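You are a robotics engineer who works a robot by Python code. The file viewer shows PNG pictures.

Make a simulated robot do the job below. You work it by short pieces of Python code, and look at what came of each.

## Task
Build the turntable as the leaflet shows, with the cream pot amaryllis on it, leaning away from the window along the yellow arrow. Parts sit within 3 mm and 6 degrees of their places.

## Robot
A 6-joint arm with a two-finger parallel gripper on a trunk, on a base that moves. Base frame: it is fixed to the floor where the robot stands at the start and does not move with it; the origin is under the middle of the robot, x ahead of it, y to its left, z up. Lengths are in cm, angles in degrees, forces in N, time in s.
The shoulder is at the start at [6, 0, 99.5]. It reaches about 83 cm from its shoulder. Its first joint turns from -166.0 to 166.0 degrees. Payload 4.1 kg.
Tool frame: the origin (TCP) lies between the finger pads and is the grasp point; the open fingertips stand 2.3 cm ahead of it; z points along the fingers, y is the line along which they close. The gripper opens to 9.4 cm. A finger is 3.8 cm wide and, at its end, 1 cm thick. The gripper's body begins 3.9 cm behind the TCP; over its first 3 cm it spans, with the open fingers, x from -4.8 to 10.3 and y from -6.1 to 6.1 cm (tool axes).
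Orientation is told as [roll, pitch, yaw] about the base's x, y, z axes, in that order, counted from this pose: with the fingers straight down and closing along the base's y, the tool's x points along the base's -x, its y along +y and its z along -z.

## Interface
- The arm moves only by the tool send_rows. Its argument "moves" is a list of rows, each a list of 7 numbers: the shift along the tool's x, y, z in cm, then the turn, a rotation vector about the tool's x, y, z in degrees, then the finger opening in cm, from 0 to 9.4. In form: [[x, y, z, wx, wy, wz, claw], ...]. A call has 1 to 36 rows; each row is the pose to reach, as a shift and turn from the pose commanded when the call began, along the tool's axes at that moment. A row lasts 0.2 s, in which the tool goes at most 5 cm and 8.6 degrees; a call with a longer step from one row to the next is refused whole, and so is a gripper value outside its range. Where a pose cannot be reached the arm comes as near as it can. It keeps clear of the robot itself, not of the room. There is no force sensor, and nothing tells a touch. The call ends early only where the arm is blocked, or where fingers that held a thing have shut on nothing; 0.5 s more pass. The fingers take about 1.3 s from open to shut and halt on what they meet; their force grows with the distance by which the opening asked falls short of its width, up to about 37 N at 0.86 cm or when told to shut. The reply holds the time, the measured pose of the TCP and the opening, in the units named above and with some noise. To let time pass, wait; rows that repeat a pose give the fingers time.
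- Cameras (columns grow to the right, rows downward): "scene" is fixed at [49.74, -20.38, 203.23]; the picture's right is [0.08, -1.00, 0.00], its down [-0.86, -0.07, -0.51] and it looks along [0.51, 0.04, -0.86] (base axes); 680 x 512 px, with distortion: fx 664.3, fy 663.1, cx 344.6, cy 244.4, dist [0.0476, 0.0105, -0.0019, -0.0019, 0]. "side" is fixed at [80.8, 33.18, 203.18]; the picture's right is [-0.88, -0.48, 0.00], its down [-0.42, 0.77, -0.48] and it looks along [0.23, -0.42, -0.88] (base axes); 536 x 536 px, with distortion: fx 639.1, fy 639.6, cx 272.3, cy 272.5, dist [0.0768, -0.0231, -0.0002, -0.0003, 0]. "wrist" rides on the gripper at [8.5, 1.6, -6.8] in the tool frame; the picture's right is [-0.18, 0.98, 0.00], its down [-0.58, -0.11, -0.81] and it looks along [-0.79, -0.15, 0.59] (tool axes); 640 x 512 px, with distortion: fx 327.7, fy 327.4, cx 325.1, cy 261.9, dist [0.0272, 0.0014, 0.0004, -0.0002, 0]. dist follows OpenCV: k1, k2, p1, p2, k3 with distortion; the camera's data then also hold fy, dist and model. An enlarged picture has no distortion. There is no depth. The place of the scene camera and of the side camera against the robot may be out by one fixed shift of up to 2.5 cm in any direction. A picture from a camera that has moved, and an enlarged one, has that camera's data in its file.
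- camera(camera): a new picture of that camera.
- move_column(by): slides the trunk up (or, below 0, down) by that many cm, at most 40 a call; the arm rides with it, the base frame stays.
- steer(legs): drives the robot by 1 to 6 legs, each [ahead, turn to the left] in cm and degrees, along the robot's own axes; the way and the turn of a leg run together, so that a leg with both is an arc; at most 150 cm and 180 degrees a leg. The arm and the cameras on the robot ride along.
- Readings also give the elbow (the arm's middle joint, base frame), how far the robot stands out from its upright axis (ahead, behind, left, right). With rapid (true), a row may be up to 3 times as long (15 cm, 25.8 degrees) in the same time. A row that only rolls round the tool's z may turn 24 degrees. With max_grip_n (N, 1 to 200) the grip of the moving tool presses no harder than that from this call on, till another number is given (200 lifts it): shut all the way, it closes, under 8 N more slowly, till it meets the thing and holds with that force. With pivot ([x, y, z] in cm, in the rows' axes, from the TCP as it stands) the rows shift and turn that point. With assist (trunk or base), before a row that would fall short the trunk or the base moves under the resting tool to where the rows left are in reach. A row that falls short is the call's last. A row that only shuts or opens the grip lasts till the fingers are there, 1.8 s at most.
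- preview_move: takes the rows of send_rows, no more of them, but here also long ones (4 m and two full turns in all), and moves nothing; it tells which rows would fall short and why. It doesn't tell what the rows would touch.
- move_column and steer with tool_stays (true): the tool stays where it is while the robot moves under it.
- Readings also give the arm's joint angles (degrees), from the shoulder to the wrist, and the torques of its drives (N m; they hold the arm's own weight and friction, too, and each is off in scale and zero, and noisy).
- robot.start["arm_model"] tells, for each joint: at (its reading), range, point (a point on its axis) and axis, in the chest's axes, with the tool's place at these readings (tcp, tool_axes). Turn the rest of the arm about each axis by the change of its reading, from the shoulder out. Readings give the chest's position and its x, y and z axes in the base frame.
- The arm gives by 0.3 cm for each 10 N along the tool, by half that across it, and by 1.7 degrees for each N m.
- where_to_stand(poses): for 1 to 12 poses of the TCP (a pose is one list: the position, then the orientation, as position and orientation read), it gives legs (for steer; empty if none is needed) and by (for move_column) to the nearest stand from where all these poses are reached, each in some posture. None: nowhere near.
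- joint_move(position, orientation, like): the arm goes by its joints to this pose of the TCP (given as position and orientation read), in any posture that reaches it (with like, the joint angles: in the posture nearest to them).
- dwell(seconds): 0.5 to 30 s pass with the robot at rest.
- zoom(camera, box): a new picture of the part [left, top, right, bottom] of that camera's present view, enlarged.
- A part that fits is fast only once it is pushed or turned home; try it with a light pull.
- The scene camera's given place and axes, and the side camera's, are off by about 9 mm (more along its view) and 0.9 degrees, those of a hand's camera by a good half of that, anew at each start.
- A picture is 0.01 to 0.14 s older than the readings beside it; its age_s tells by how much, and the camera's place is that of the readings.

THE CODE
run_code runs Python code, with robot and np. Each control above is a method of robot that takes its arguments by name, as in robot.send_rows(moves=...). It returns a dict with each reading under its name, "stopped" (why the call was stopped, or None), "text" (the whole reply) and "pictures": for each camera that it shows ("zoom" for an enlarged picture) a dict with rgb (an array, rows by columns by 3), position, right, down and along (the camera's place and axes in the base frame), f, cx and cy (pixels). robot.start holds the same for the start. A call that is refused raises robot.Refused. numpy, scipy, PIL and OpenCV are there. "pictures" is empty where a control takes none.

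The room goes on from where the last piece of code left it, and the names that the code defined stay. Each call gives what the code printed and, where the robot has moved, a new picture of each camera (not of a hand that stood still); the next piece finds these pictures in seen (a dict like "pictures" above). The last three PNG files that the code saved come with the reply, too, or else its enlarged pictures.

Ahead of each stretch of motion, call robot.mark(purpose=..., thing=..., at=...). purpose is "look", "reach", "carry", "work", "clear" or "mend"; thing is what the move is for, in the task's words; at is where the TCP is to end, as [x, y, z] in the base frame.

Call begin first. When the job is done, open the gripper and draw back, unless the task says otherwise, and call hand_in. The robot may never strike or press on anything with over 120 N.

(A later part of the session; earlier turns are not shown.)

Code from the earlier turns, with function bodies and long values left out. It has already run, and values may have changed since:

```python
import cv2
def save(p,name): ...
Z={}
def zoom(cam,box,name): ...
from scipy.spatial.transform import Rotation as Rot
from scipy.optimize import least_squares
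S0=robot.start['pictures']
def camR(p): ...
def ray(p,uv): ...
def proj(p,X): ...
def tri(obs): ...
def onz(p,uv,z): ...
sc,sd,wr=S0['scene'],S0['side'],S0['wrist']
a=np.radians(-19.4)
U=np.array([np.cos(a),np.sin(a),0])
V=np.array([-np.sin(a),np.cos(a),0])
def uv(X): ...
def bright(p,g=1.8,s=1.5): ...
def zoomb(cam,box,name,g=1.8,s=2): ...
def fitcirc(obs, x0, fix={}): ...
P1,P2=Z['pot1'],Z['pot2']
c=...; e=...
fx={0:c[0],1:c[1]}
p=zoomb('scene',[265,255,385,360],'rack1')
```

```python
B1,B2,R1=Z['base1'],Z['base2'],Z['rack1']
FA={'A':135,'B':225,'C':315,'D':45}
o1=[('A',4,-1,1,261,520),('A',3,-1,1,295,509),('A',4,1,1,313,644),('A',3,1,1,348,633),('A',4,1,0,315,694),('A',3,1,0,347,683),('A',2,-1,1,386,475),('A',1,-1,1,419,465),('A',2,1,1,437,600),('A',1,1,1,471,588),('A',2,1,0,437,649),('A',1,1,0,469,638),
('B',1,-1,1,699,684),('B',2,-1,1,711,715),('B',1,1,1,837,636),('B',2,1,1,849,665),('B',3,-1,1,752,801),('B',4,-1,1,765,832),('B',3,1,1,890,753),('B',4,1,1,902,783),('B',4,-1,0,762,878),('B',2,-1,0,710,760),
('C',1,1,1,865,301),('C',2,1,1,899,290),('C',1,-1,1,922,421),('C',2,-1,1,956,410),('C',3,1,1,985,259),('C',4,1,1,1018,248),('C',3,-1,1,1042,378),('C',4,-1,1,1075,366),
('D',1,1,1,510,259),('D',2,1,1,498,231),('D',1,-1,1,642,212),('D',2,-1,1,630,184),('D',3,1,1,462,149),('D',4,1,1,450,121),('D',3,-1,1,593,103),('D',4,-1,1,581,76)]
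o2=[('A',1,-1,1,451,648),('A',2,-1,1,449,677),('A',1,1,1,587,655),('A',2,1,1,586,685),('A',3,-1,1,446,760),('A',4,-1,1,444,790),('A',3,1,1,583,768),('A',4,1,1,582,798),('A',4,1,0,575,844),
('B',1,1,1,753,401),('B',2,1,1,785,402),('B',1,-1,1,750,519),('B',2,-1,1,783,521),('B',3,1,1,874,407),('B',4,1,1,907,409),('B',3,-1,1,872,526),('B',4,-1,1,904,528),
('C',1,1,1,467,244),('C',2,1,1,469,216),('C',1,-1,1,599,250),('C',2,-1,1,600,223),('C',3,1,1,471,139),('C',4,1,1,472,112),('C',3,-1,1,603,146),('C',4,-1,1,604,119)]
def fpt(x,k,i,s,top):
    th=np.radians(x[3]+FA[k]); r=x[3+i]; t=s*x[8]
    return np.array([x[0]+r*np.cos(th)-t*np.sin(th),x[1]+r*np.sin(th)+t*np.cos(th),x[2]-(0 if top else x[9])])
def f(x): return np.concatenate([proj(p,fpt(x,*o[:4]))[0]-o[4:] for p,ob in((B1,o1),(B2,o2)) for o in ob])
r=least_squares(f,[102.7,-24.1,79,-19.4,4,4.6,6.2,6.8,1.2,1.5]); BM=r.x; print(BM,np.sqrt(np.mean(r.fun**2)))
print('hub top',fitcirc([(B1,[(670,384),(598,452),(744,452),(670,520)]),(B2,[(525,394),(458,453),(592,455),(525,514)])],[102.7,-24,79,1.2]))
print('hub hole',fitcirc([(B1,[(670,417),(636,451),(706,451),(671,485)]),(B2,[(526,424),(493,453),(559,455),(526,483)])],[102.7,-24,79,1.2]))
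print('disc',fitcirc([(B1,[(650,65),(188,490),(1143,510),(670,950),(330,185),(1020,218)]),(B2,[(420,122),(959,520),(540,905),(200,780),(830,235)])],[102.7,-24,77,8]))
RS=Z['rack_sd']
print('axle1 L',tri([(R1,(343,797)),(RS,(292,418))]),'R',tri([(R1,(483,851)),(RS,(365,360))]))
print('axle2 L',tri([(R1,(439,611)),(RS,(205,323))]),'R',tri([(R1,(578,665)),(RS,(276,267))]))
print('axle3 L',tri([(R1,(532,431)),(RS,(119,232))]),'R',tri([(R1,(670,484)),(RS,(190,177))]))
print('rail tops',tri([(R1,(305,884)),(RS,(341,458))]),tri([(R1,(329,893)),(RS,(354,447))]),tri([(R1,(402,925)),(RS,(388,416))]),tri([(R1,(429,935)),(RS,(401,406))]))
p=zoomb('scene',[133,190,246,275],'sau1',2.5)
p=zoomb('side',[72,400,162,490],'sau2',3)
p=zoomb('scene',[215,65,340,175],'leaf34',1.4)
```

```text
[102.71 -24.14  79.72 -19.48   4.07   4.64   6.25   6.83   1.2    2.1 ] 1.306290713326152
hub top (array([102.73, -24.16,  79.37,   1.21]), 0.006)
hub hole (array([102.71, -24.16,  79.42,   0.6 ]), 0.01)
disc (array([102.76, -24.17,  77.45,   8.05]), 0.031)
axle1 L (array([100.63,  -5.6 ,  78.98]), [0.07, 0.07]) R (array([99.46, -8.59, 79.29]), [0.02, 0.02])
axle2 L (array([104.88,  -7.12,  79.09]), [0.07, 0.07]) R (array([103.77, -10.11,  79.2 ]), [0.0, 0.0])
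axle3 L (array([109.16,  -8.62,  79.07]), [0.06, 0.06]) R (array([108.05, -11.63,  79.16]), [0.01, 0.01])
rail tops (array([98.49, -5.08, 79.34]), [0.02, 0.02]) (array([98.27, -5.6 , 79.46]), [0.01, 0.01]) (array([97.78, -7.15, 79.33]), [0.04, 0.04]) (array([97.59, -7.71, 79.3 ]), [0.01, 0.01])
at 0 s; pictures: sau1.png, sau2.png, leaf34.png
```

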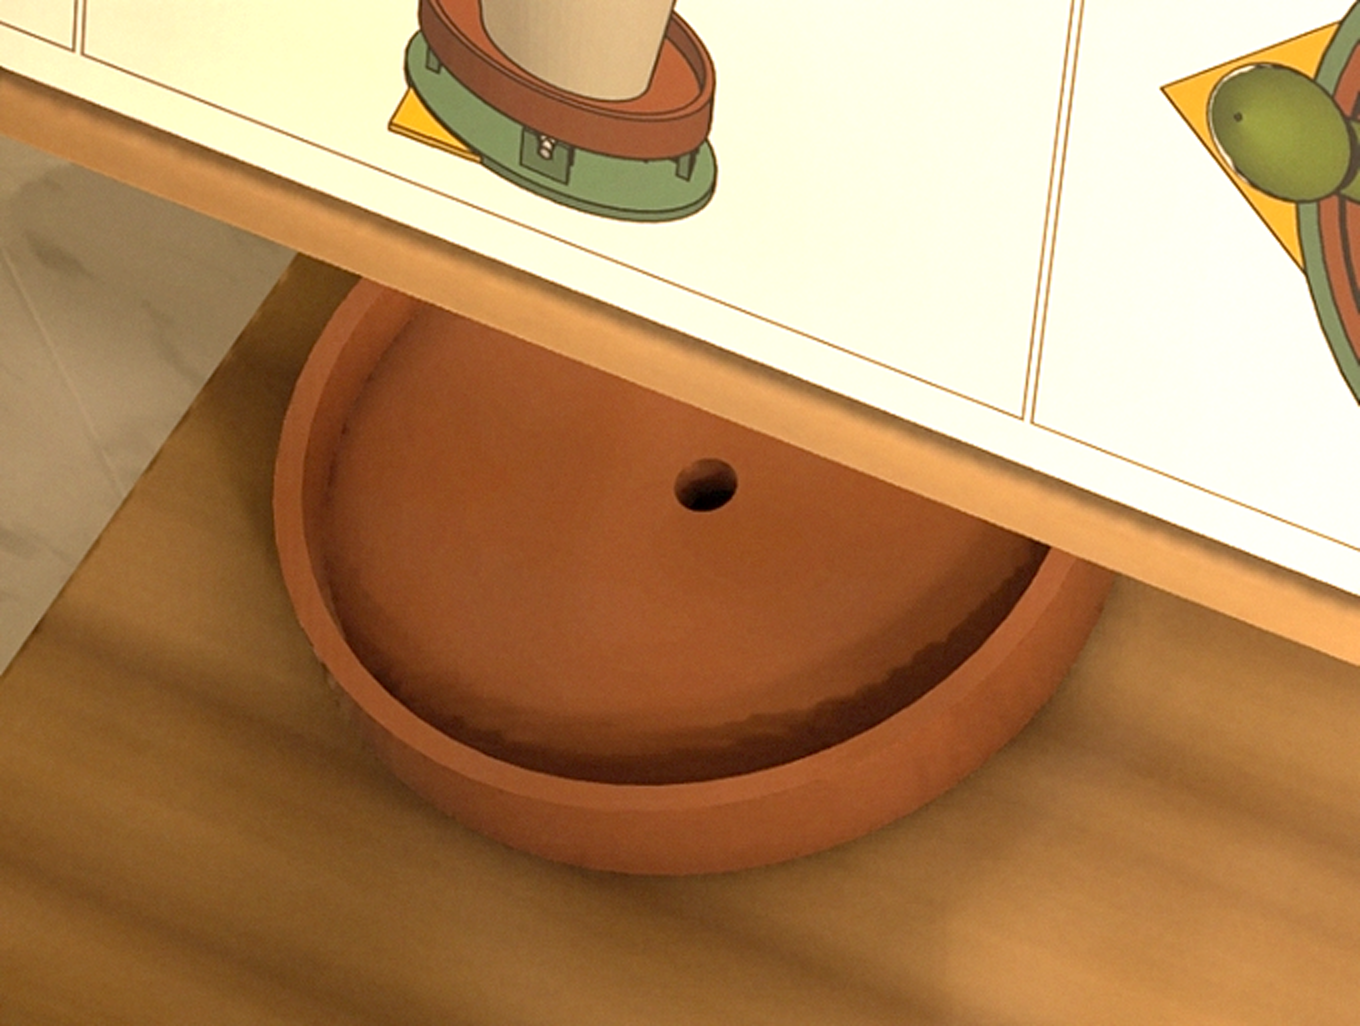

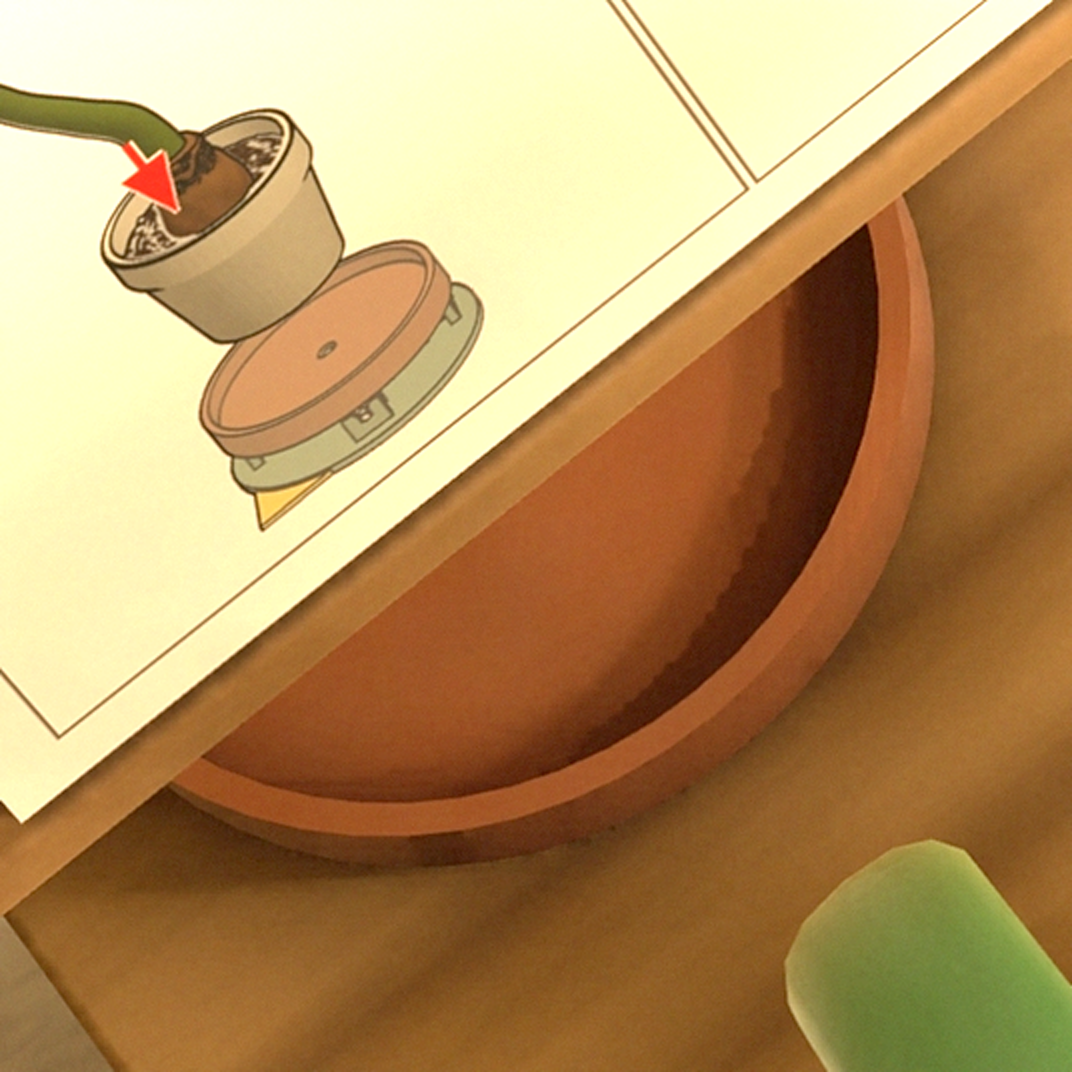

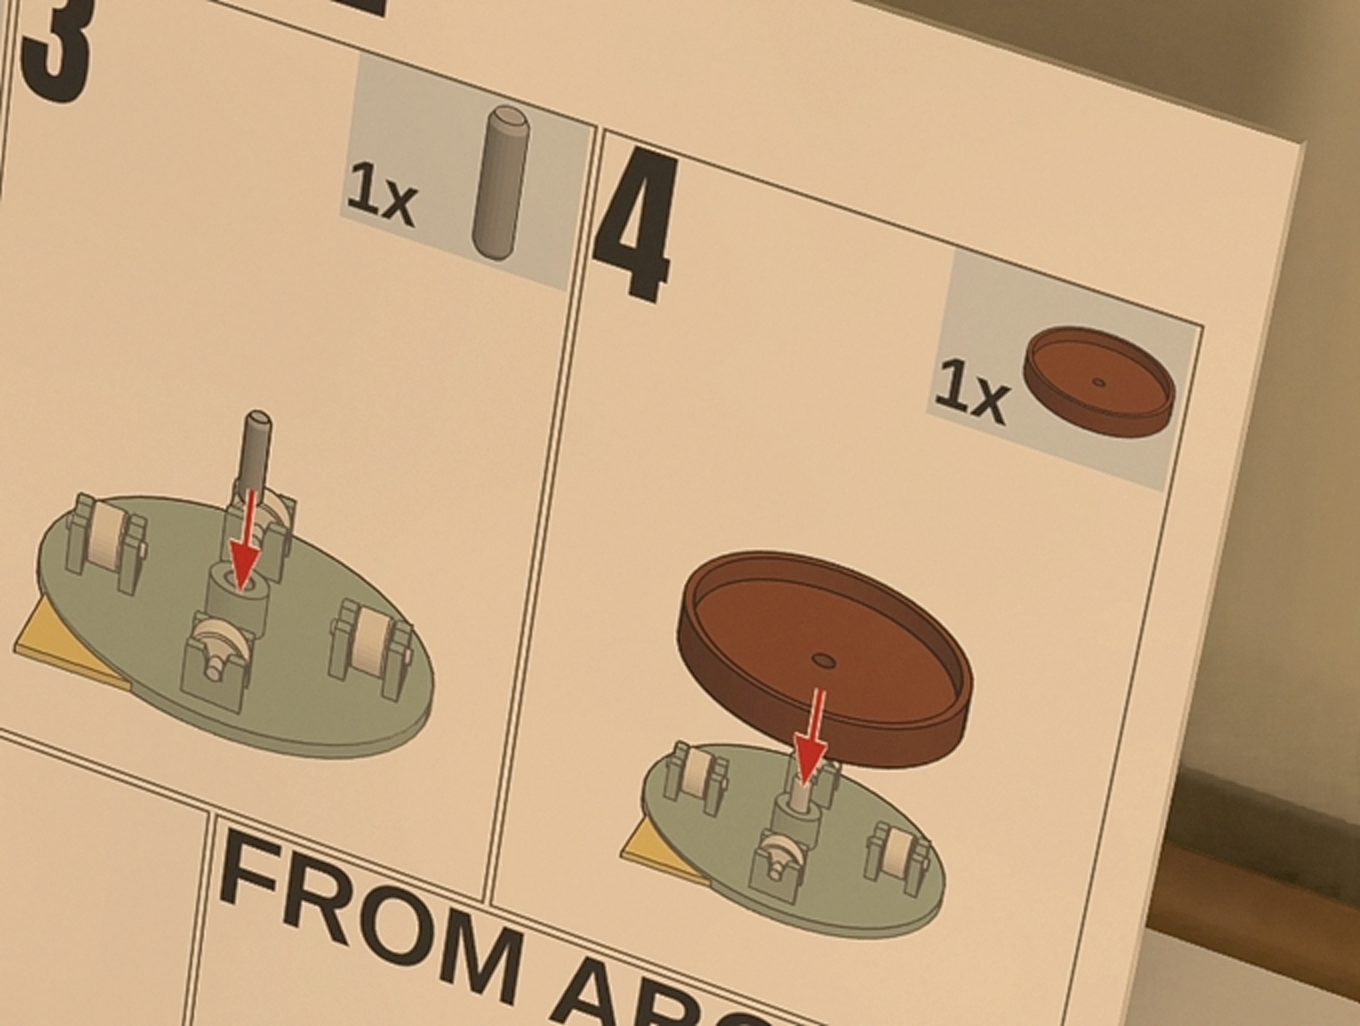

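```python
S1,S2=Z['sau1'],Z['sau2']
c,e=fitcirc([(S1,[(303,470),(345,642),(440,732),(640,785),(850,742),(1000,618),(1048,548),(385,287)]),(S2,[(203,759),(390,802),(600,752),(760,628),(860,430),(879,310),(868,228)])],[124,19,79.5,7]);print('inner rim',c,e,uv(c[:3]))
print('outer',fitcirc([(S1,[(274,480),(640,809),(361,277),(480,783)]),(S2,[(390,836),(600,787),(911,310),(175,783)])],c,{0:c[0],1:c[1],2:c[2]}))
print('bottom',fitcirc([(S1,[(670,875),(900,820),(1112,580),(480,835)]),(S2,[(420,867),(680,792),(934,350),(850,620)])],[0,0,77,7.5],{0:c[0],1:c[1]}))
print('hole',fitcirc([(S1,[(706,458),(675,488),(737,483),(704,512)])],[0,0,78,.6],{0:c[0],1:c[1]}))
print('ledge pt',tri([(S1,(75,50)),(S2,(750,189))]))
for z in (100,110,115,120,125): print(z,'can handle sd',uv(onz(S2,(900,850),z)),'sc top',uv(onz(Z['can_sc'],(235,55),z)),uv(onz(Z['can_sc'],(287,130),z)))
for z in (87.4,90,95): print(z,'can body',[uv(onz(Z['can_sc'],q,z)) for q in [(316,250),(270,360),(170,422)]])
AM=robot.start['arm_model']
def fk_chest(q):
    T=np.eye(4); Ts=[]
    for i in range(7):
        ax=np.array(AM['axis'][i]); pt=np.array(AM['point'][i]); M=np.eye(4)
        if np.linalg.norm(ax)>.5:
            R=Rot.from_rotvec(ax/np.linalg.norm(ax)*np.radians(q[i]-AM['at'][i])).as_matrix(); M[:3,:3]=R; M[:3,3]=pt-R@pt
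        T=T@M; Ts.append(T[:3,:3]@pt+T[:3,3])
    return T[:3,:3]@np.array(AM['tcp'])+T[:3,3],T[:3,:3]@np.array(AM['tool_axes']).T,np.array(Ts)
R0=np.diag([-1.,1,-1])
def Rrpy(o): return Rot.from_euler('xyz',o,degrees=True).as_matrix()@R0
def rpy(R): return Rot.from_matrix(R@R0.T).as_euler('xyz',degrees=True)
def Rz(d): return Rot.from_euler('z',d,degrees=True).as_matrix()
def ik(P,R,chest,head,q0):
    Pc=Rz(-head)@(np.array(P)-chest); Rc=Rz(-head)@R
    def f(x):
        p,r,_=fk_chest(np.insert(x,2,0)); return np.r_[p-Pc,20*Rot.from_matrix(r.T@Rc).as_rotvec()]
    s=least_squares(f,np.delete(np.array(q0,float),2)); q=np.insert(s.x,2,0)
    return q,(fk_chest(q)[2]@Rz(head).T)+chest,s.cost
# in shelf frame
for st in ([58,8,80],[58,8,72]):
  print(st)
  for n,P,o in [('r1',(96.8,26.5,80.7),(0,0,0)),('r4',(110.3,26.5,80.7),(0,0,0)),('pin',(114.3,26.5,83),(0,0,0)),('A',(101,15.2,80.7),(0,0,45)),('B',(101,7.5,80.7),(0,0,-45)),('sau',(111.2,52.5,80.5),(0,0,0)),('sau2',(106,54.6,80.5),(0,0,-45)),('sau2up',(106,54.6,85),(0,0,-45))]:
    q,J,c_=ik(P,Rrpy(o),np.array(st,float),0,[0,30,0,60,0,80,0]); print(n,q,'elbow',J[3],'wrist',J[5],round(c_,3))
```

```text
inner rim [124.43  19.13  79.39   6.99] 0.105 [111.01  59.38  79.39]
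outer (array([124.43,  19.13,  79.39,   7.51]), 0.107)
bottom (array([124.43,  19.13,  76.47,   7.3 ]), 0.099)
hole (array([124.43,  19.13,  78.07,   0.58]), 0.045)
ledge pt (array([111.44,  19.09, 110.63]), [0.05, 0.05])
100 can handle sd [ 94.2   58.36 100.  ] sc top [ 94.91  64.54 100.  ] [ 90.48  56.36 100.  ]
110 can handle sd [ 91.39  58.34 110.  ] sc top [ 90.92  58.02 110.  ] [ 86.92  50.64 110.  ]
115 can handle sd [ 89.98  58.33 115.  ] sc top [ 88.92  54.77 115.  ] [ 85.14  47.78 115.  ]
120 can handle sd [ 88.57  58.32 120.  ] sc top [ 86.92  51.51 120.  ] [ 83.35  44.92 120.  ]
125 can handle sd [ 87.17  58.31 125.  ] sc top [ 84.93  48.25 125.  ] [ 81.57  42.06 125.  ]
87.4 can body [array([85.69, 54.41, 87.4 ]), array([75.41, 52.39, 87.4 ]), array([67.49, 56.96, 87.4 ])]
90 can body [array([84.97, 53.13, 90.  ]), array([74.92, 51.15, 90.  ]), array([67.18, 55.62, 90.  ])]
95 can body [array([83.59, 50.66, 95.  ]), array([73.99, 48.78, 95.  ]), array([66.59, 53.05, 95.  ])]
[58, 8, 80]
r1 [-29.41   4.62   0.   113.04   0.    62.34  29.41] elbow [ 69.34  11.01 110.83] wrist [96.8  26.49 98.4 ] 0.0
r4 [-21.77  26.01   0.    83.91   0.01  70.08  21.77] elbow [ 79.74  14.28 106.47] wrist [110.3   26.49  98.4 ] 0.0
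pin [-20.19  32.67   0.    69.61   0.01  77.71  20.18] elbow [ 82.68  14.86 104.32] wrist [114.3   26.49 100.7 ] 0.0
A [-11.     4.7    0.   112.94   0.    62.35 -34.  ] elbow [ 70.06   9.18 110.82] wrist [101.    15.19  98.4 ] 0.0
B [  0.78   3.49   0.   114.38   0.    62.13  44.22] elbow [ 69.52   7.92 110.94] wrist [100.99   7.49  98.4 ] 0.0
sau [-43.31  67.51   0.    12.77   0.01  96.78  43.31] elbow [86.   28.73 88.6 ] wrist [109.71  51.09  97.85] 1.225
sau2 [-47.98  67.2    0.    12.77   0.01 100.02  92.97] elbow [84.21 30.42 88.76] wrist [105.99  54.59  98.2 ] 0.0
sau2up [-47.98  63.31   0.    12.77   0.01 101.93  92.97] elbow [83.76 29.92 90.79] wrist [105.07  53.57 102.41] 0.577
[58, 8, 72]
r1 [-29.41   0.88   0.   103.34   0.01  75.78  29.41] elbow [ 67.58  10.01 103.16] wrist [96.8  26.49 98.4 ] 0.0
r4 [-21.77  23.94   0.    73.33   0.01  82.73  21.77] elbow [78.84 13.92 99.06] wrist [110.3   26.49  98.4 ] 0.0
pin [-20.19  32.91   0.    55.67   0.01  91.42  20.18] elbow [82.78 14.9  96.24] wrist [114.3   26.49 100.7 ] 0.0
A [-11.     0.96   0.   103.25   0.01  75.79 -34.  ] elbow [ 68.08   8.79 103.16] wrist [101.    15.19  98.4 ] 0.0
B [  0.78  -0.3    0.   104.66   0.01  75.64  44.22] elbow [ 67.46   7.95 103.24] wrist [100.99   7.49  98.4 ] 0.0
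sau [-43.31  60.83   0.    12.77   0.01  99.77  43.31] elbow [85.12 27.9  84.05] wrist [107.89  49.37  97.04] 6.354
sau2 [-47.98  60.35   0.    12.77   0.01 103.09  92.97] elbow [83.36 29.48 84.3 ] wrist [104.24  52.65  97.54] 2.12
sau2up [-47.98  56.65   0.    12.77   0.01 104.15  92.97] elbow [82.79 28.85 86.14] wrist [103.05  51.33 101.37] 6.172
at 0 s; pictures: none, as the robot has not moved
```

```python
p=zoomb('wrist',[0,0,640,512],'w0full',1.6)
p=zoomb('wrist',[440,0,640,230],'w0cab',1.8,1.5)
p=zoomb('scene',[80,320,290,512],'cab_sc',1.8,1.5)
W0=Z['w0']
print('shelf foot',uv(onz(W0,(137,27),0)))
for z in (75,76.8,78.5,80): print(z,'shelf FR',uv(onz(W0,(98,418),z)),'front',uv(onz(W0,(538,443),z)),'arrow',uv(onz(W0,(394,450),z+.3)))
```

```text
shelf foot [ 93.75 -19.75   0.  ]
75 shelf FR [101.66 -20.36  75.  ] front [99.47 36.6  75.  ] arrow [103.75  18.59  75.3 ]
76.8 shelf FR [ 98.36 -20.37  76.8 ] front [96.27 34.04 76.8 ] arrow [100.33  16.82  77.1 ]
78.5 shelf FR [ 95.24 -20.38  78.5 ] front [93.24 31.62 78.5 ] arrow [97.1  15.15 78.8 ]
80 shelf FR [ 92.49 -20.39  80.  ] front [90.57 29.49 80.  ] arrow [94.25 13.68 80.3 ]
at 0 s; pictures: w0full.png, w0cab.png, cab_sc.png
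```

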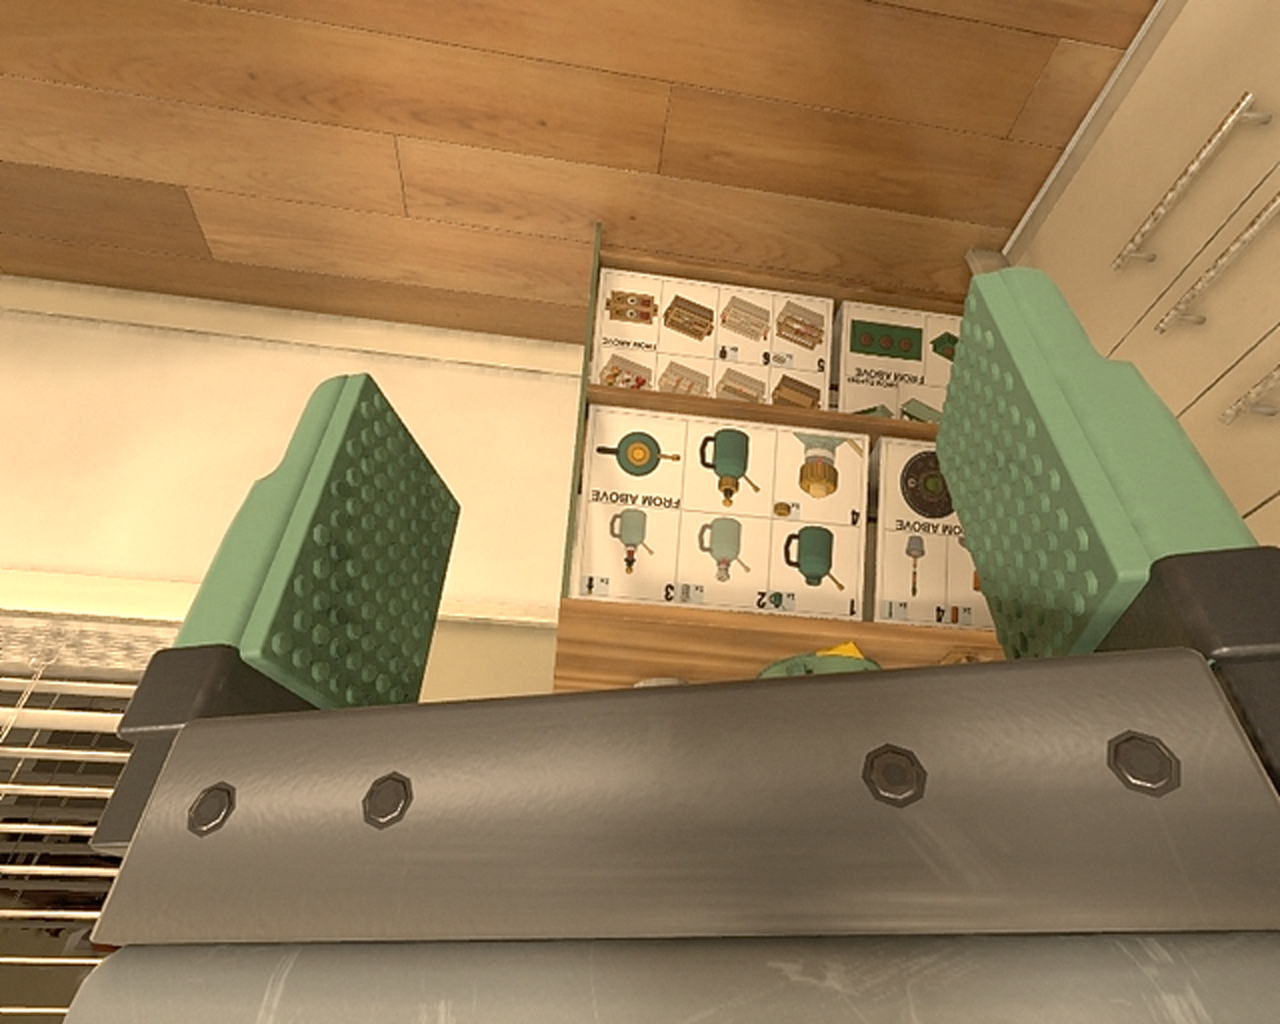

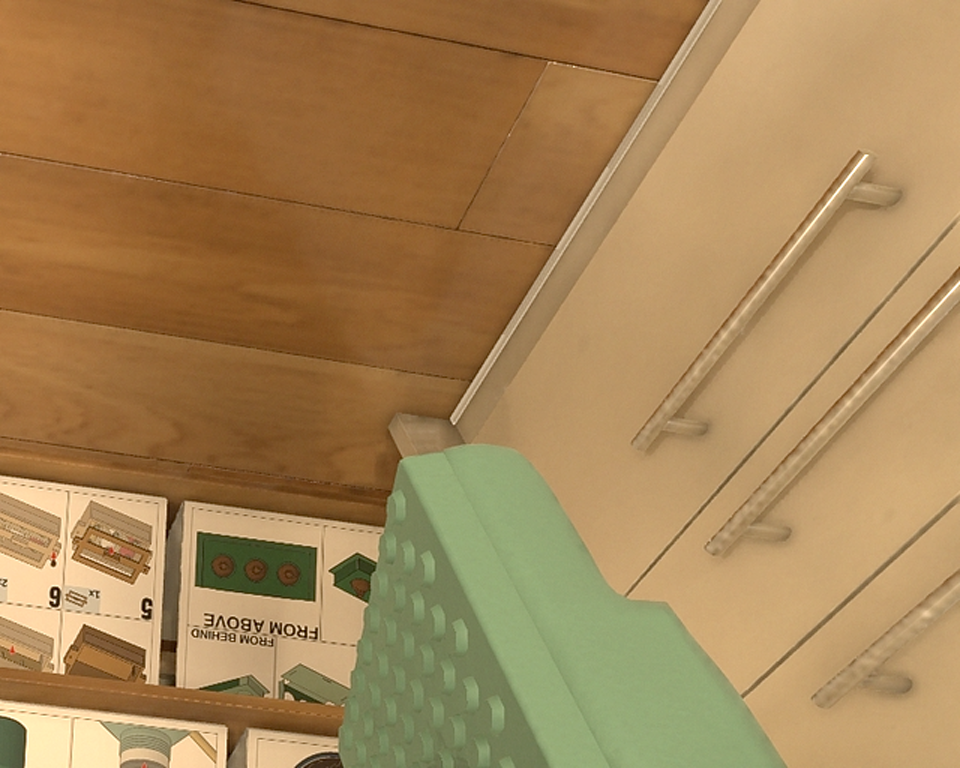

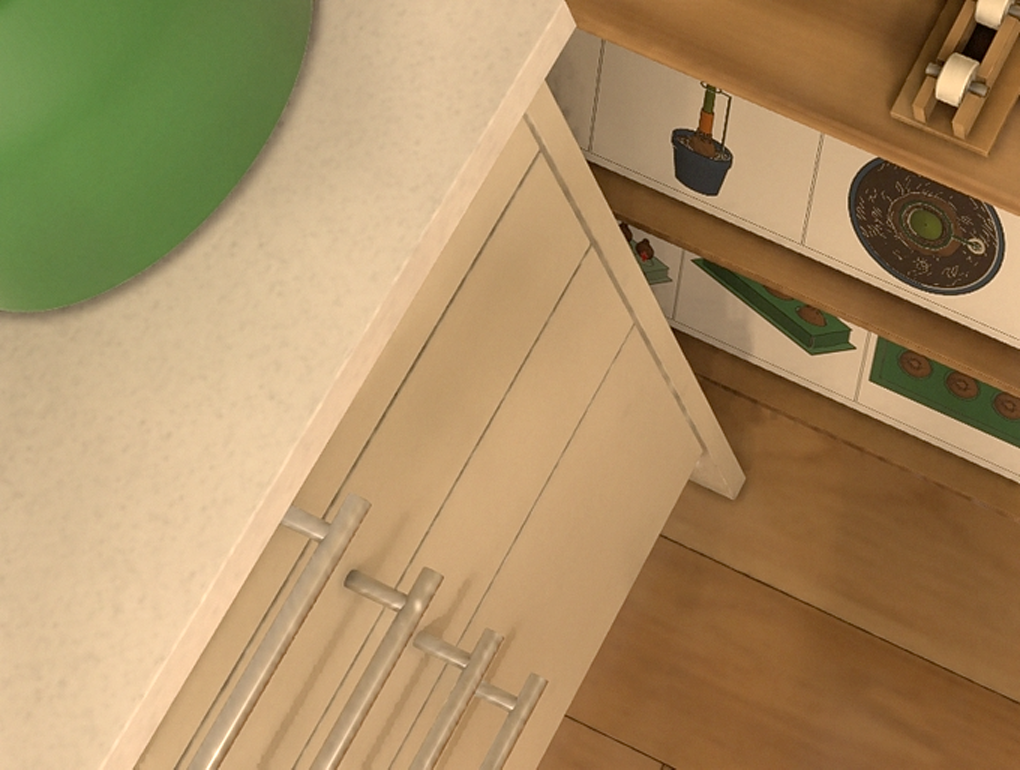

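```python
WC,CS,WF=Z['w0cab'],Z['cab_sc'],Z['w0full']
print('foot wrist',uv(onz(WC,(397,413),0)),'scene',uv(onz(CS,(734,499),-3)))
for a_,b_ in [((638,446),(537,677)),((712,549),(494,634)),((818,702),(433,571))]:
    cs=dict(CS); cs['position']=CS['position']+np.array([0,0,3])+1.5*V
    X,e=tri([(WC,a_),(cs,b_)]); print('handle end',uv(X),e)
# gripper geometry by mirror symmetry, tool frame
P0=np.array(robot.start['position']); Rt0=Rrpy(robot.start['orientation'])
def totool(p,P,R):
    q=dict(p); q['position']=R.T@(p['position']-P)
    for k in('right','down','along'): q[k]=R.T@p[k]
    return q
WT=totool(WF,P0,Rt0); print({k:WT[k] for k in('position','right','down','along','f','cx','cy')})
WM=dict(WT)
for k in('position','right','down','along'): WM[k]=WT[k]*np.array([1,-1,1])
for n,l,r_ in [('tip near',(366,374),(975,276)),('tip far',(460,507),(937,438)),('pad root near',(250,664),(1121,581)),('rail corner',(184,723),(1203,650)),('rail back',(92,941),(1330,925)),('screw out',(212,808),(1143,762)),('screw in',(387,799),(894,774)),('step',(255,483),(1130,363)),('root outer',(174,647),(1258,546))]:
    print(n,*tri([(WT,r_),(WM,l)]))
```

```text
foot wrist [87.82 49.36 -0.  ] scene [87.56 46.51 -3.  ]
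handle end [66.94 44.36 39.82] [0.17, 0.17]
handle end [66.95 44.39 52.01] [0.2, 0.2]
handle end [67.14 44.55 66.45] [0.16, 0.16]
{'position': array([ 8.35,  1.52, -6.76]), 'right': array([-0.18,  0.98,  0.  ]), 'down': array([-0.58, -0.11, -0.81]), 'along': array([-0.79, -0.15,  0.59]), 'f': 665.8, 'cx': 649.5, 'cy': 524.1}
tip near [0.39 5.92 3.81] [0.05, 0.05]
tip far [-4.56  6.14  4.27] [0.16, 0.16]
pad root near [ 0.73  5.71 -2.74] [0.06, 0.06]
rail corner [ 1.15  5.93 -3.78] [0.01, 0.01]
rail back [ 1.45  5.63 -6.21] [0.01, 0.01]
screw out [ 1.4   4.83 -4.92] [0.01, 0.01]
screw in [ 1.52  2.61 -4.95] [0.0, 0.0]
step [0.37 7.44 1.15] [0.05, 0.05]
root outer [ 0.22  7.7  -2.1 ] [0.02, 0.02]
at 0 s; pictures: none, as the robot has not moved
```

```python
def w(P): return P[0]*U+P[1]*V+np.array([0,0,P[2]])
robot.mark(purpose='reach',thing='first roller',at=[float(x) for x in w((88.3,-17.1,108.4))])
r=robot.steer(legs=[[60.3,-16.8]]); print(r['text']); last=r
```

```text
time: 3.4
position: [77.5, -45.26, 108.57]
orientation: [0.0, 0.0, -16.4]
opening: 9.4
joint angles: [54.1, 0.0, 0.0, 103.9, 0.0, 76.1, -54.1]
joint torques: [0.57, -9.27, 0.08, -7.3, 0.1, -0.02, -0.1]
elbow: [66.22, -13.33, 130.78]
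trunk travel left (down, up): [-42.5, 16.5]
robot x, y, heading: [59.09, -8.61, -16.2]
stands out: [33.0, 26.3, 26.8, 36.2]
chest position: [59.35, -8.63, 99.5]
chest axes: [[0.96, -0.2799, 0.0003], [0.2799, 0.96, 0.0], [-0.0002, 0.0001, 1.0]]
at 3 s; pictures: scene, wrist, side
```

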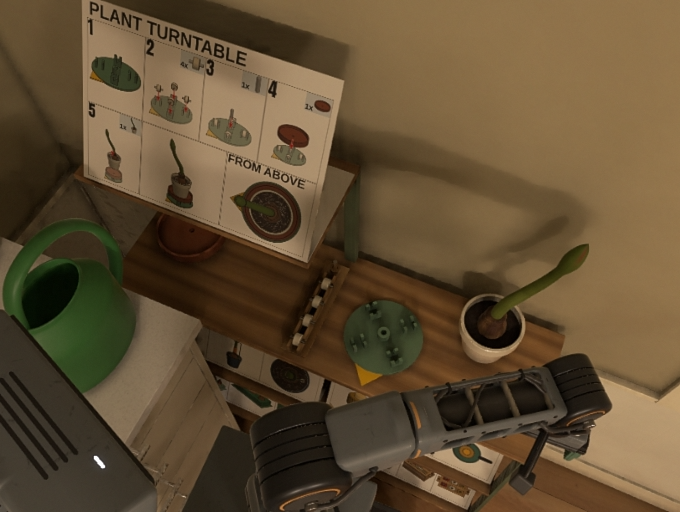

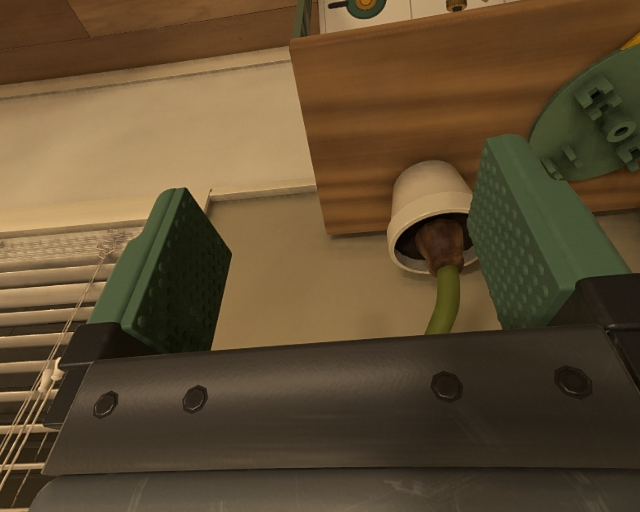

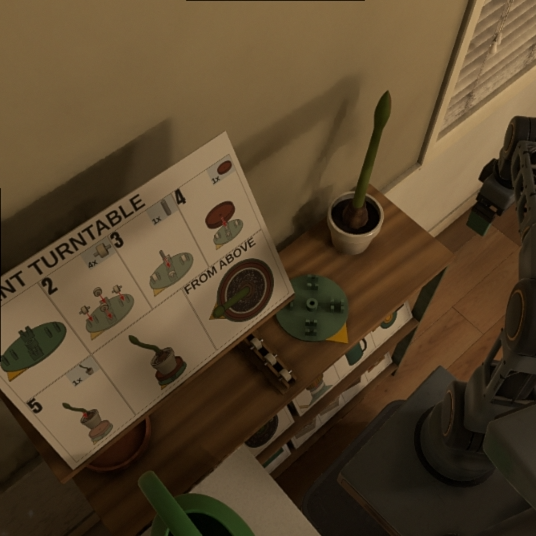

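```python
LOG=[]
def state(r): return {k:r[k] for k in ('position','orientation','opening','joint angles','joint torques','chest position','chest axes','robot x, y, heading')}
ST1=state(last); seen1=dict(seen)
p=zoomb('scene',[490,340,640,500],'h1sc',2.5)
p=zoomb('side',[416,110,536,245],'h1sd',3)
p=zoomb('wrist',[280,0,640,288],'w1',1.8)
print(robot.camera(camera='wrist')['text'])
for i in range(3): print(robot.camera(camera='wrist')['pictures']['wrist']['position'])
```

```text
taken
[ 69.88 -41.42 115.12]
[ 69.88 -41.42 115.12]
[ 69.88 -41.42 115.12]
at 3 s; pictures: h1sc.png, h1sd.png, w1.png
```

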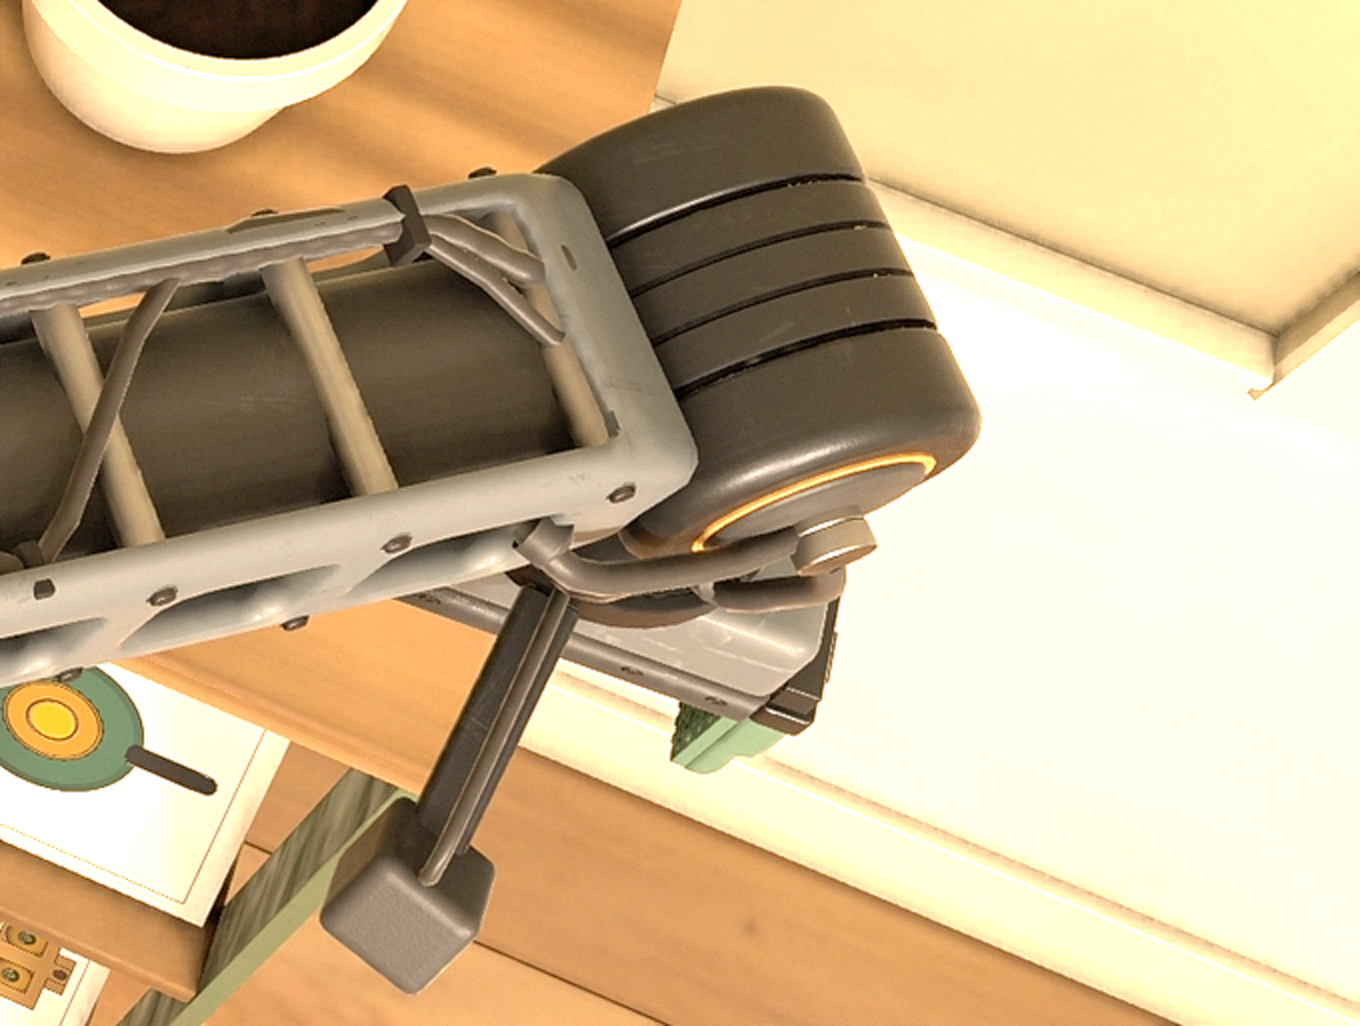

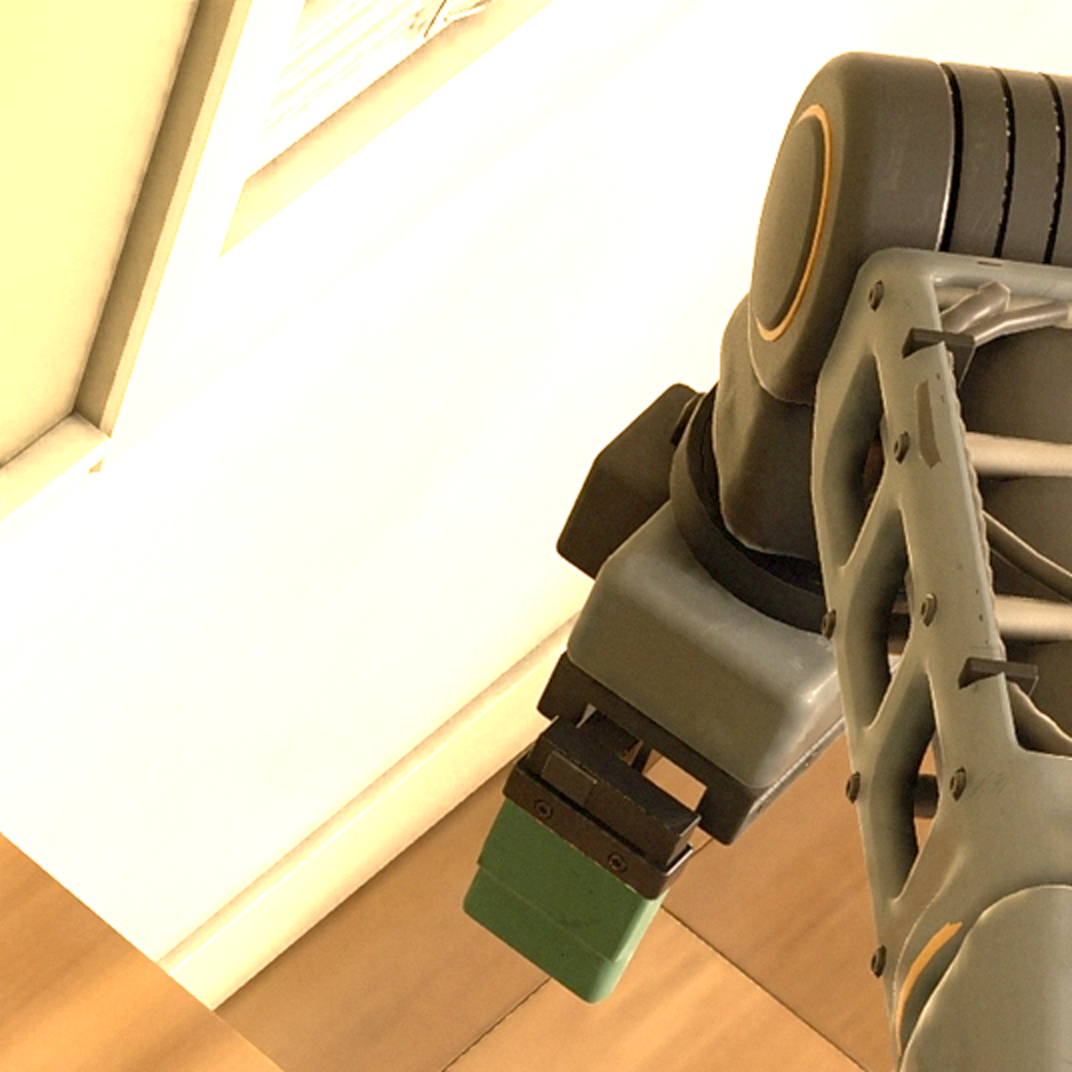

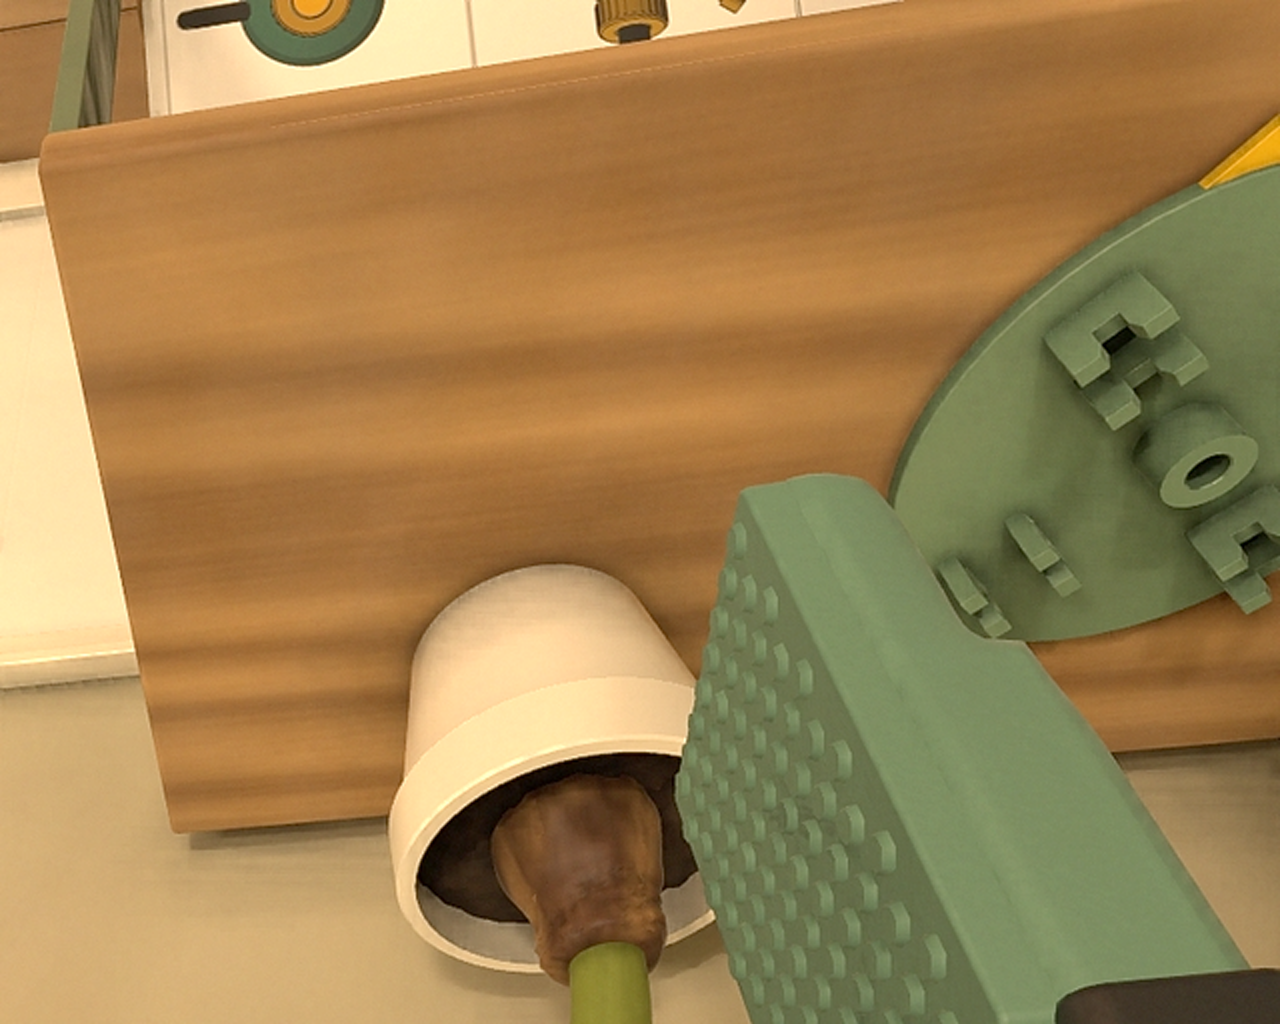

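```python
W1=Z['w1']
pts=[((102.72,-24.16,79.4),(1209,468)),((105.95,-61.1,76.8),(173,832)),((94.63,-24.46,77.14),(1204,188)),((80.05,-52.1,76.8),(39,170)),(fpt(BM,'B',4,1,1),(1081,386)),(fpt(BM,'B',4,-1,1),(1178,315)),(fpt(BM,'B',2,1,1),(1110,421))]
def f(x):
    return np.concatenate([proj(W1,Rz(x[3])@(np.array(P)-BM[:3])+BM[:3]+x[:3])[0]-q for P,q in pts[:4]])
s=least_squares(f,[0,0,0,0]); print(s.x,uv(s.x[:3]),s.fun)
SH=s.x[:3].copy()
print('robot',uv(ST1['chest position']),'tcp',uv(ST1['position']))
# wrist centre check from the fixed cameras
q=ST1['joint angles']; Rc=np.array(ST1['chest axes']).T; J=fk_chest(q)[2]@Rc.T+ST1['chest position']
print('wrist',J[5],proj(Z['h1sc'],J[5]-SH),proj(Z['h1sd'],J[5]-SH))
Pt=np.array(ST1['position']);Rt=Rrpy(ST1['orientation'])
print('finger+ corners side',proj(Z['h1sd'],[Pt+Rt@np.array(a_)-SH for a_ in [(1.9,5.7,2.3),(-1.9,5.7,2.3)]]))
print('finger- corners scene',proj(Z['h1sc'],[Pt+Rt@np.array(a_)-SH for a_ in [(1.9,-4.7,2.3),(1.9,-5.7,2.3)]]))
print('platform corners',[uv(onz(sd,a_,83.4-3)+SH) for a_ in [(441,366),(342,472)]])
p=zoomb('scene',[290,140,400,275],'ledge',2,1.5)
```

```text
[0.1  1.64 3.09 0.39] [-0.45  1.58  3.09] [-0.6   3.66  3.68  1.6  -1.07 -2.52 -0.58 -1.64]
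robot [58.85 11.57 99.5 ] tcp [ 88.13 -16.95 108.57]
wrist [ 77.61 -45.34 126.16] [[764.31 359.18]] [[987.02 232.46]]
finger+ corners side [[613.29 989.64]
 [480.16 891.4 ]]
finger- corners scene [[688.73 784.8 ]
 [732.54 800.88]]
platform corners [array([76.62,  3.56, 83.49]), array([75.1 , 33.14, 83.49])]
at 3 s; pictures: ledge.png
```

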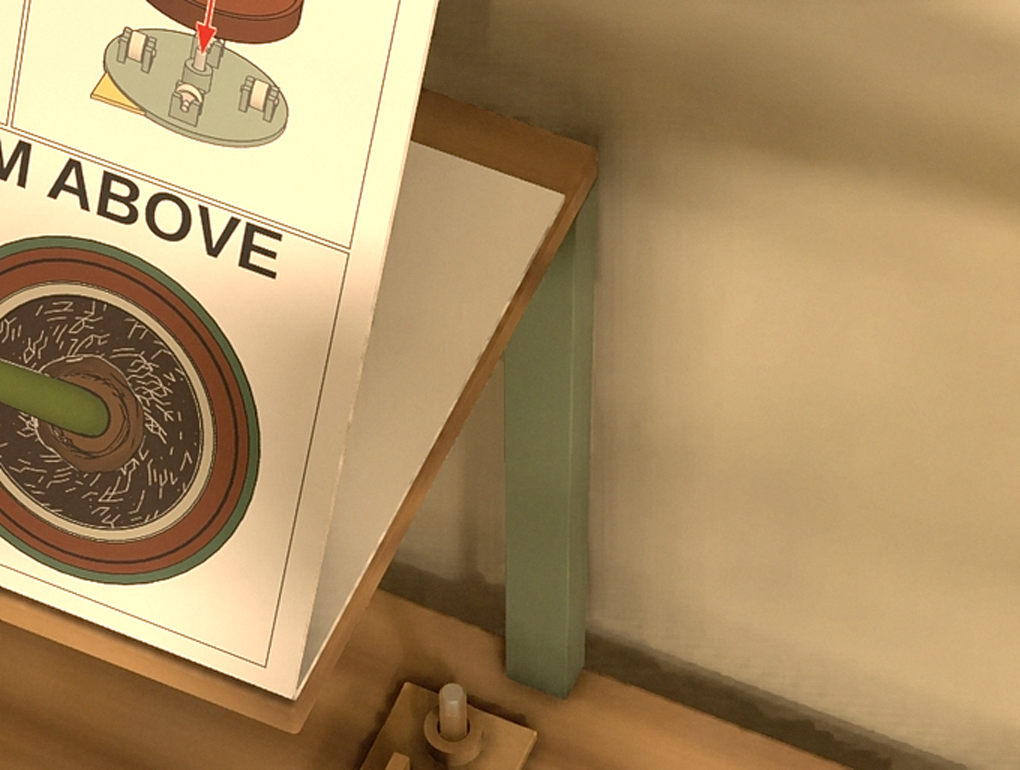

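```python
X,e=tri([(R1,(509,134)),(B2,(320,390))]); print('ledge under',uv(X+SH),e)
X,e=tri([(R1,(514,97)),(B2,(320,342))]); print('ledge top',uv(X+SH),e)
print('post',[uv(onz(R1,a_,76.8)+SH) for a_ in [(868,32),(972,74),(1002,20)]])
print('rack back corners',[uv(onz(R1,a_,77.4)+SH) for a_ in [(697,46),(921,132)]],'front',[uv(onz(R1,a_,77.4)+SH) for a_ in [(251,903),(488,1002)]])
for z in (78.5,79,79.5): print('holder',uv(onz(R1,(778,124),z)+SH))
for z in (81,81.5,82): print('pin top',uv(onz(R1,(777,65),z)+SH))
RL=[uv((onz(R1,a_,79.1)+onz(R1,b_,79.1))/2+SH) for a_,b_ in [((343,797),(483,851)),((439,611),(578,665)),((532,431),(670,484)),((622,256),(759,308))]]; print(np.array(RL))
print('hub',uv(BM[:3]+SH))
def RH(yaw,pitch=0,roll=0): # shelf-frame hand rotation; pitch>0: fingers point forward
    return Rz(yaw)@Rot.from_euler('y',-pitch,degrees=True).as_matrix()@Rot.from_euler('x',roll,degrees=True).as_matrix()@R0
for cz in (76,80):
  print(cz)
  for n,P,o in [('r1',(96.4,28.1,83.8),(0,0)),('r1up',(96.4,28.1,86.8),(0,0)),('r4',(109.9,28.1,83.8),(0,0)),('r4up',(109.9,28.1,86.8),(0,0)),('pin',(114.3,28.1,88),(0,20)),('sau',(110.6,53.7,83.5),(0,25)),('sauup',(110.6,53.7,87.5),(0,25))]:
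    q,J,c_=ik(P,RH(*o),np.array([58.85,11.57,cz]),3.15,[0,30,0,60,0,80,0]); print(n,q,'elbow',J[3],J[4],'wrist',J[5],round(c_,3))
```

```text
ledge under [ 97.91  25.21 111.17] [0.03, 0.03]
ledge top [ 98.05  25.12 112.3 ] [0.02, 0.02]
post [array([118.23,  27.63,  79.89]), array([118.19,  25.08,  79.89]), array([119.72,  25.01,  79.89])]
rack back corners [array([116.06,  30.83,  80.49]), array([116.08,  25.4 ,  80.49])] front [array([93.92, 30.81, 80.49]), array([93.95, 25.41, 80.49])]
holder [114.45  28.11  81.59]
holder [114.21  28.    82.09]
holder [113.96  27.88  82.59]
pin top [114.53  28.14  84.09]
pin top [114.28  28.02  84.59]
pin top [114.03  27.9   85.09]
[[ 96.26  28.12  82.19]
 [100.79  28.11  82.19]
 [105.33  28.11  82.19]
 [109.88  28.11  82.19]]
hub [104.45  12.92  82.8 ]
76
r1 [-24.01  -2.8    0.   108.91   0.01  73.89  27.16] elbow [ 66.71  12.86 107.36] [ 76.81  18.05 107.85] wrist [ 96.4   28.09 101.5 ] 0.0
r1up [-24.01  -3.51   0.   104.54   0.01  78.97  27.16] elbow [ 66.36  12.68 107.38] [ 76.39  17.83 108.88] wrist [ 96.4   28.09 104.5 ] 0.0
r4 [-16.62  20.03   0.    80.51   0.01  79.47  19.77] elbow [ 78.11  16.66 104.09] [ 88.7   20.48 105.68] wrist [109.9   28.09 101.5 ] 0.0
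r4up [-16.62  19.83   0.    75.71   0.01  84.46  19.77] elbow [ 78.02  16.63 104.14] [ 88.44  20.39 106.71] wrist [109.9   28.09 104.5 ] 0.0
pin [-17.31  16.7    0.    79.83  -7.58  64.83  22.56] elbow [ 76.5   16.25 104.86] [ 86.92  20.14 107.23] wrist [108.24  28.09 104.63] 0.0
sau [-44.36  40.02   0.    52.82 -19.27  70.74  51.28] elbow [80.28 28.75 97.58] [ 87.66  36.82 100.67] wrist [103.12  53.69  99.54] 0.0
sauup [-44.36  41.62   0.    43.29 -18.55  78.24  48.61] elbow [80.68 29.18 96.93] [ 87.7   36.87 101.5 ] wrist [103.12  53.69 103.54] 0.0
80
r1 [-24.01  -1.09   0.   114.02   0.01  67.07  27.16] elbow [ 67.54  13.28 111.28] [ 77.62  18.47 110.42] wrist [ 96.4   28.09 101.5 ] 0.0
r1up [-24.01  -2.46   0.   110.26   0.01  72.19  27.16] elbow [ 66.88  12.94 111.35] [ 76.99  18.14 111.5 ] wrist [ 96.4   28.09 104.5 ] 0.0
r4 [-16.62  21.05   0.    85.88   0.01  73.08  19.77] elbow [ 78.58  16.83 107.84] [ 89.27  20.69 108.16] wrist [109.9   28.09 101.5 ] 0.0
r4up [-16.62  20.2    0.    81.95   0.01  77.84  19.77] elbow [ 78.19  16.69 108.05] [ 88.82  20.52 109.32] wrist [109.9   28.09 104.5 ] 0.0
pin [-17.31  17.2    0.    85.93  -8.07  58.29  23.58] elbow [ 76.74  16.33 108.75] [ 87.34  20.3  109.83] wrist [108.24  28.09 104.63] 0.0
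sau [-44.36  40.03   0.    59.57 -20.22  64.37  53.75] elbow [ 80.28  28.75 101.58] [ 87.86  37.04 103.35] wrist [103.12  53.69  99.54] 0.0
sauup [-44.36  40.02   0.    52.82 -19.27  70.74  51.28] elbow [ 80.28  28.75 101.58] [ 87.66  36.82 104.67] wrist [103.12  53.69 103.54] 0.0
at 3 s; pictures: none, as the robot has not moved
```

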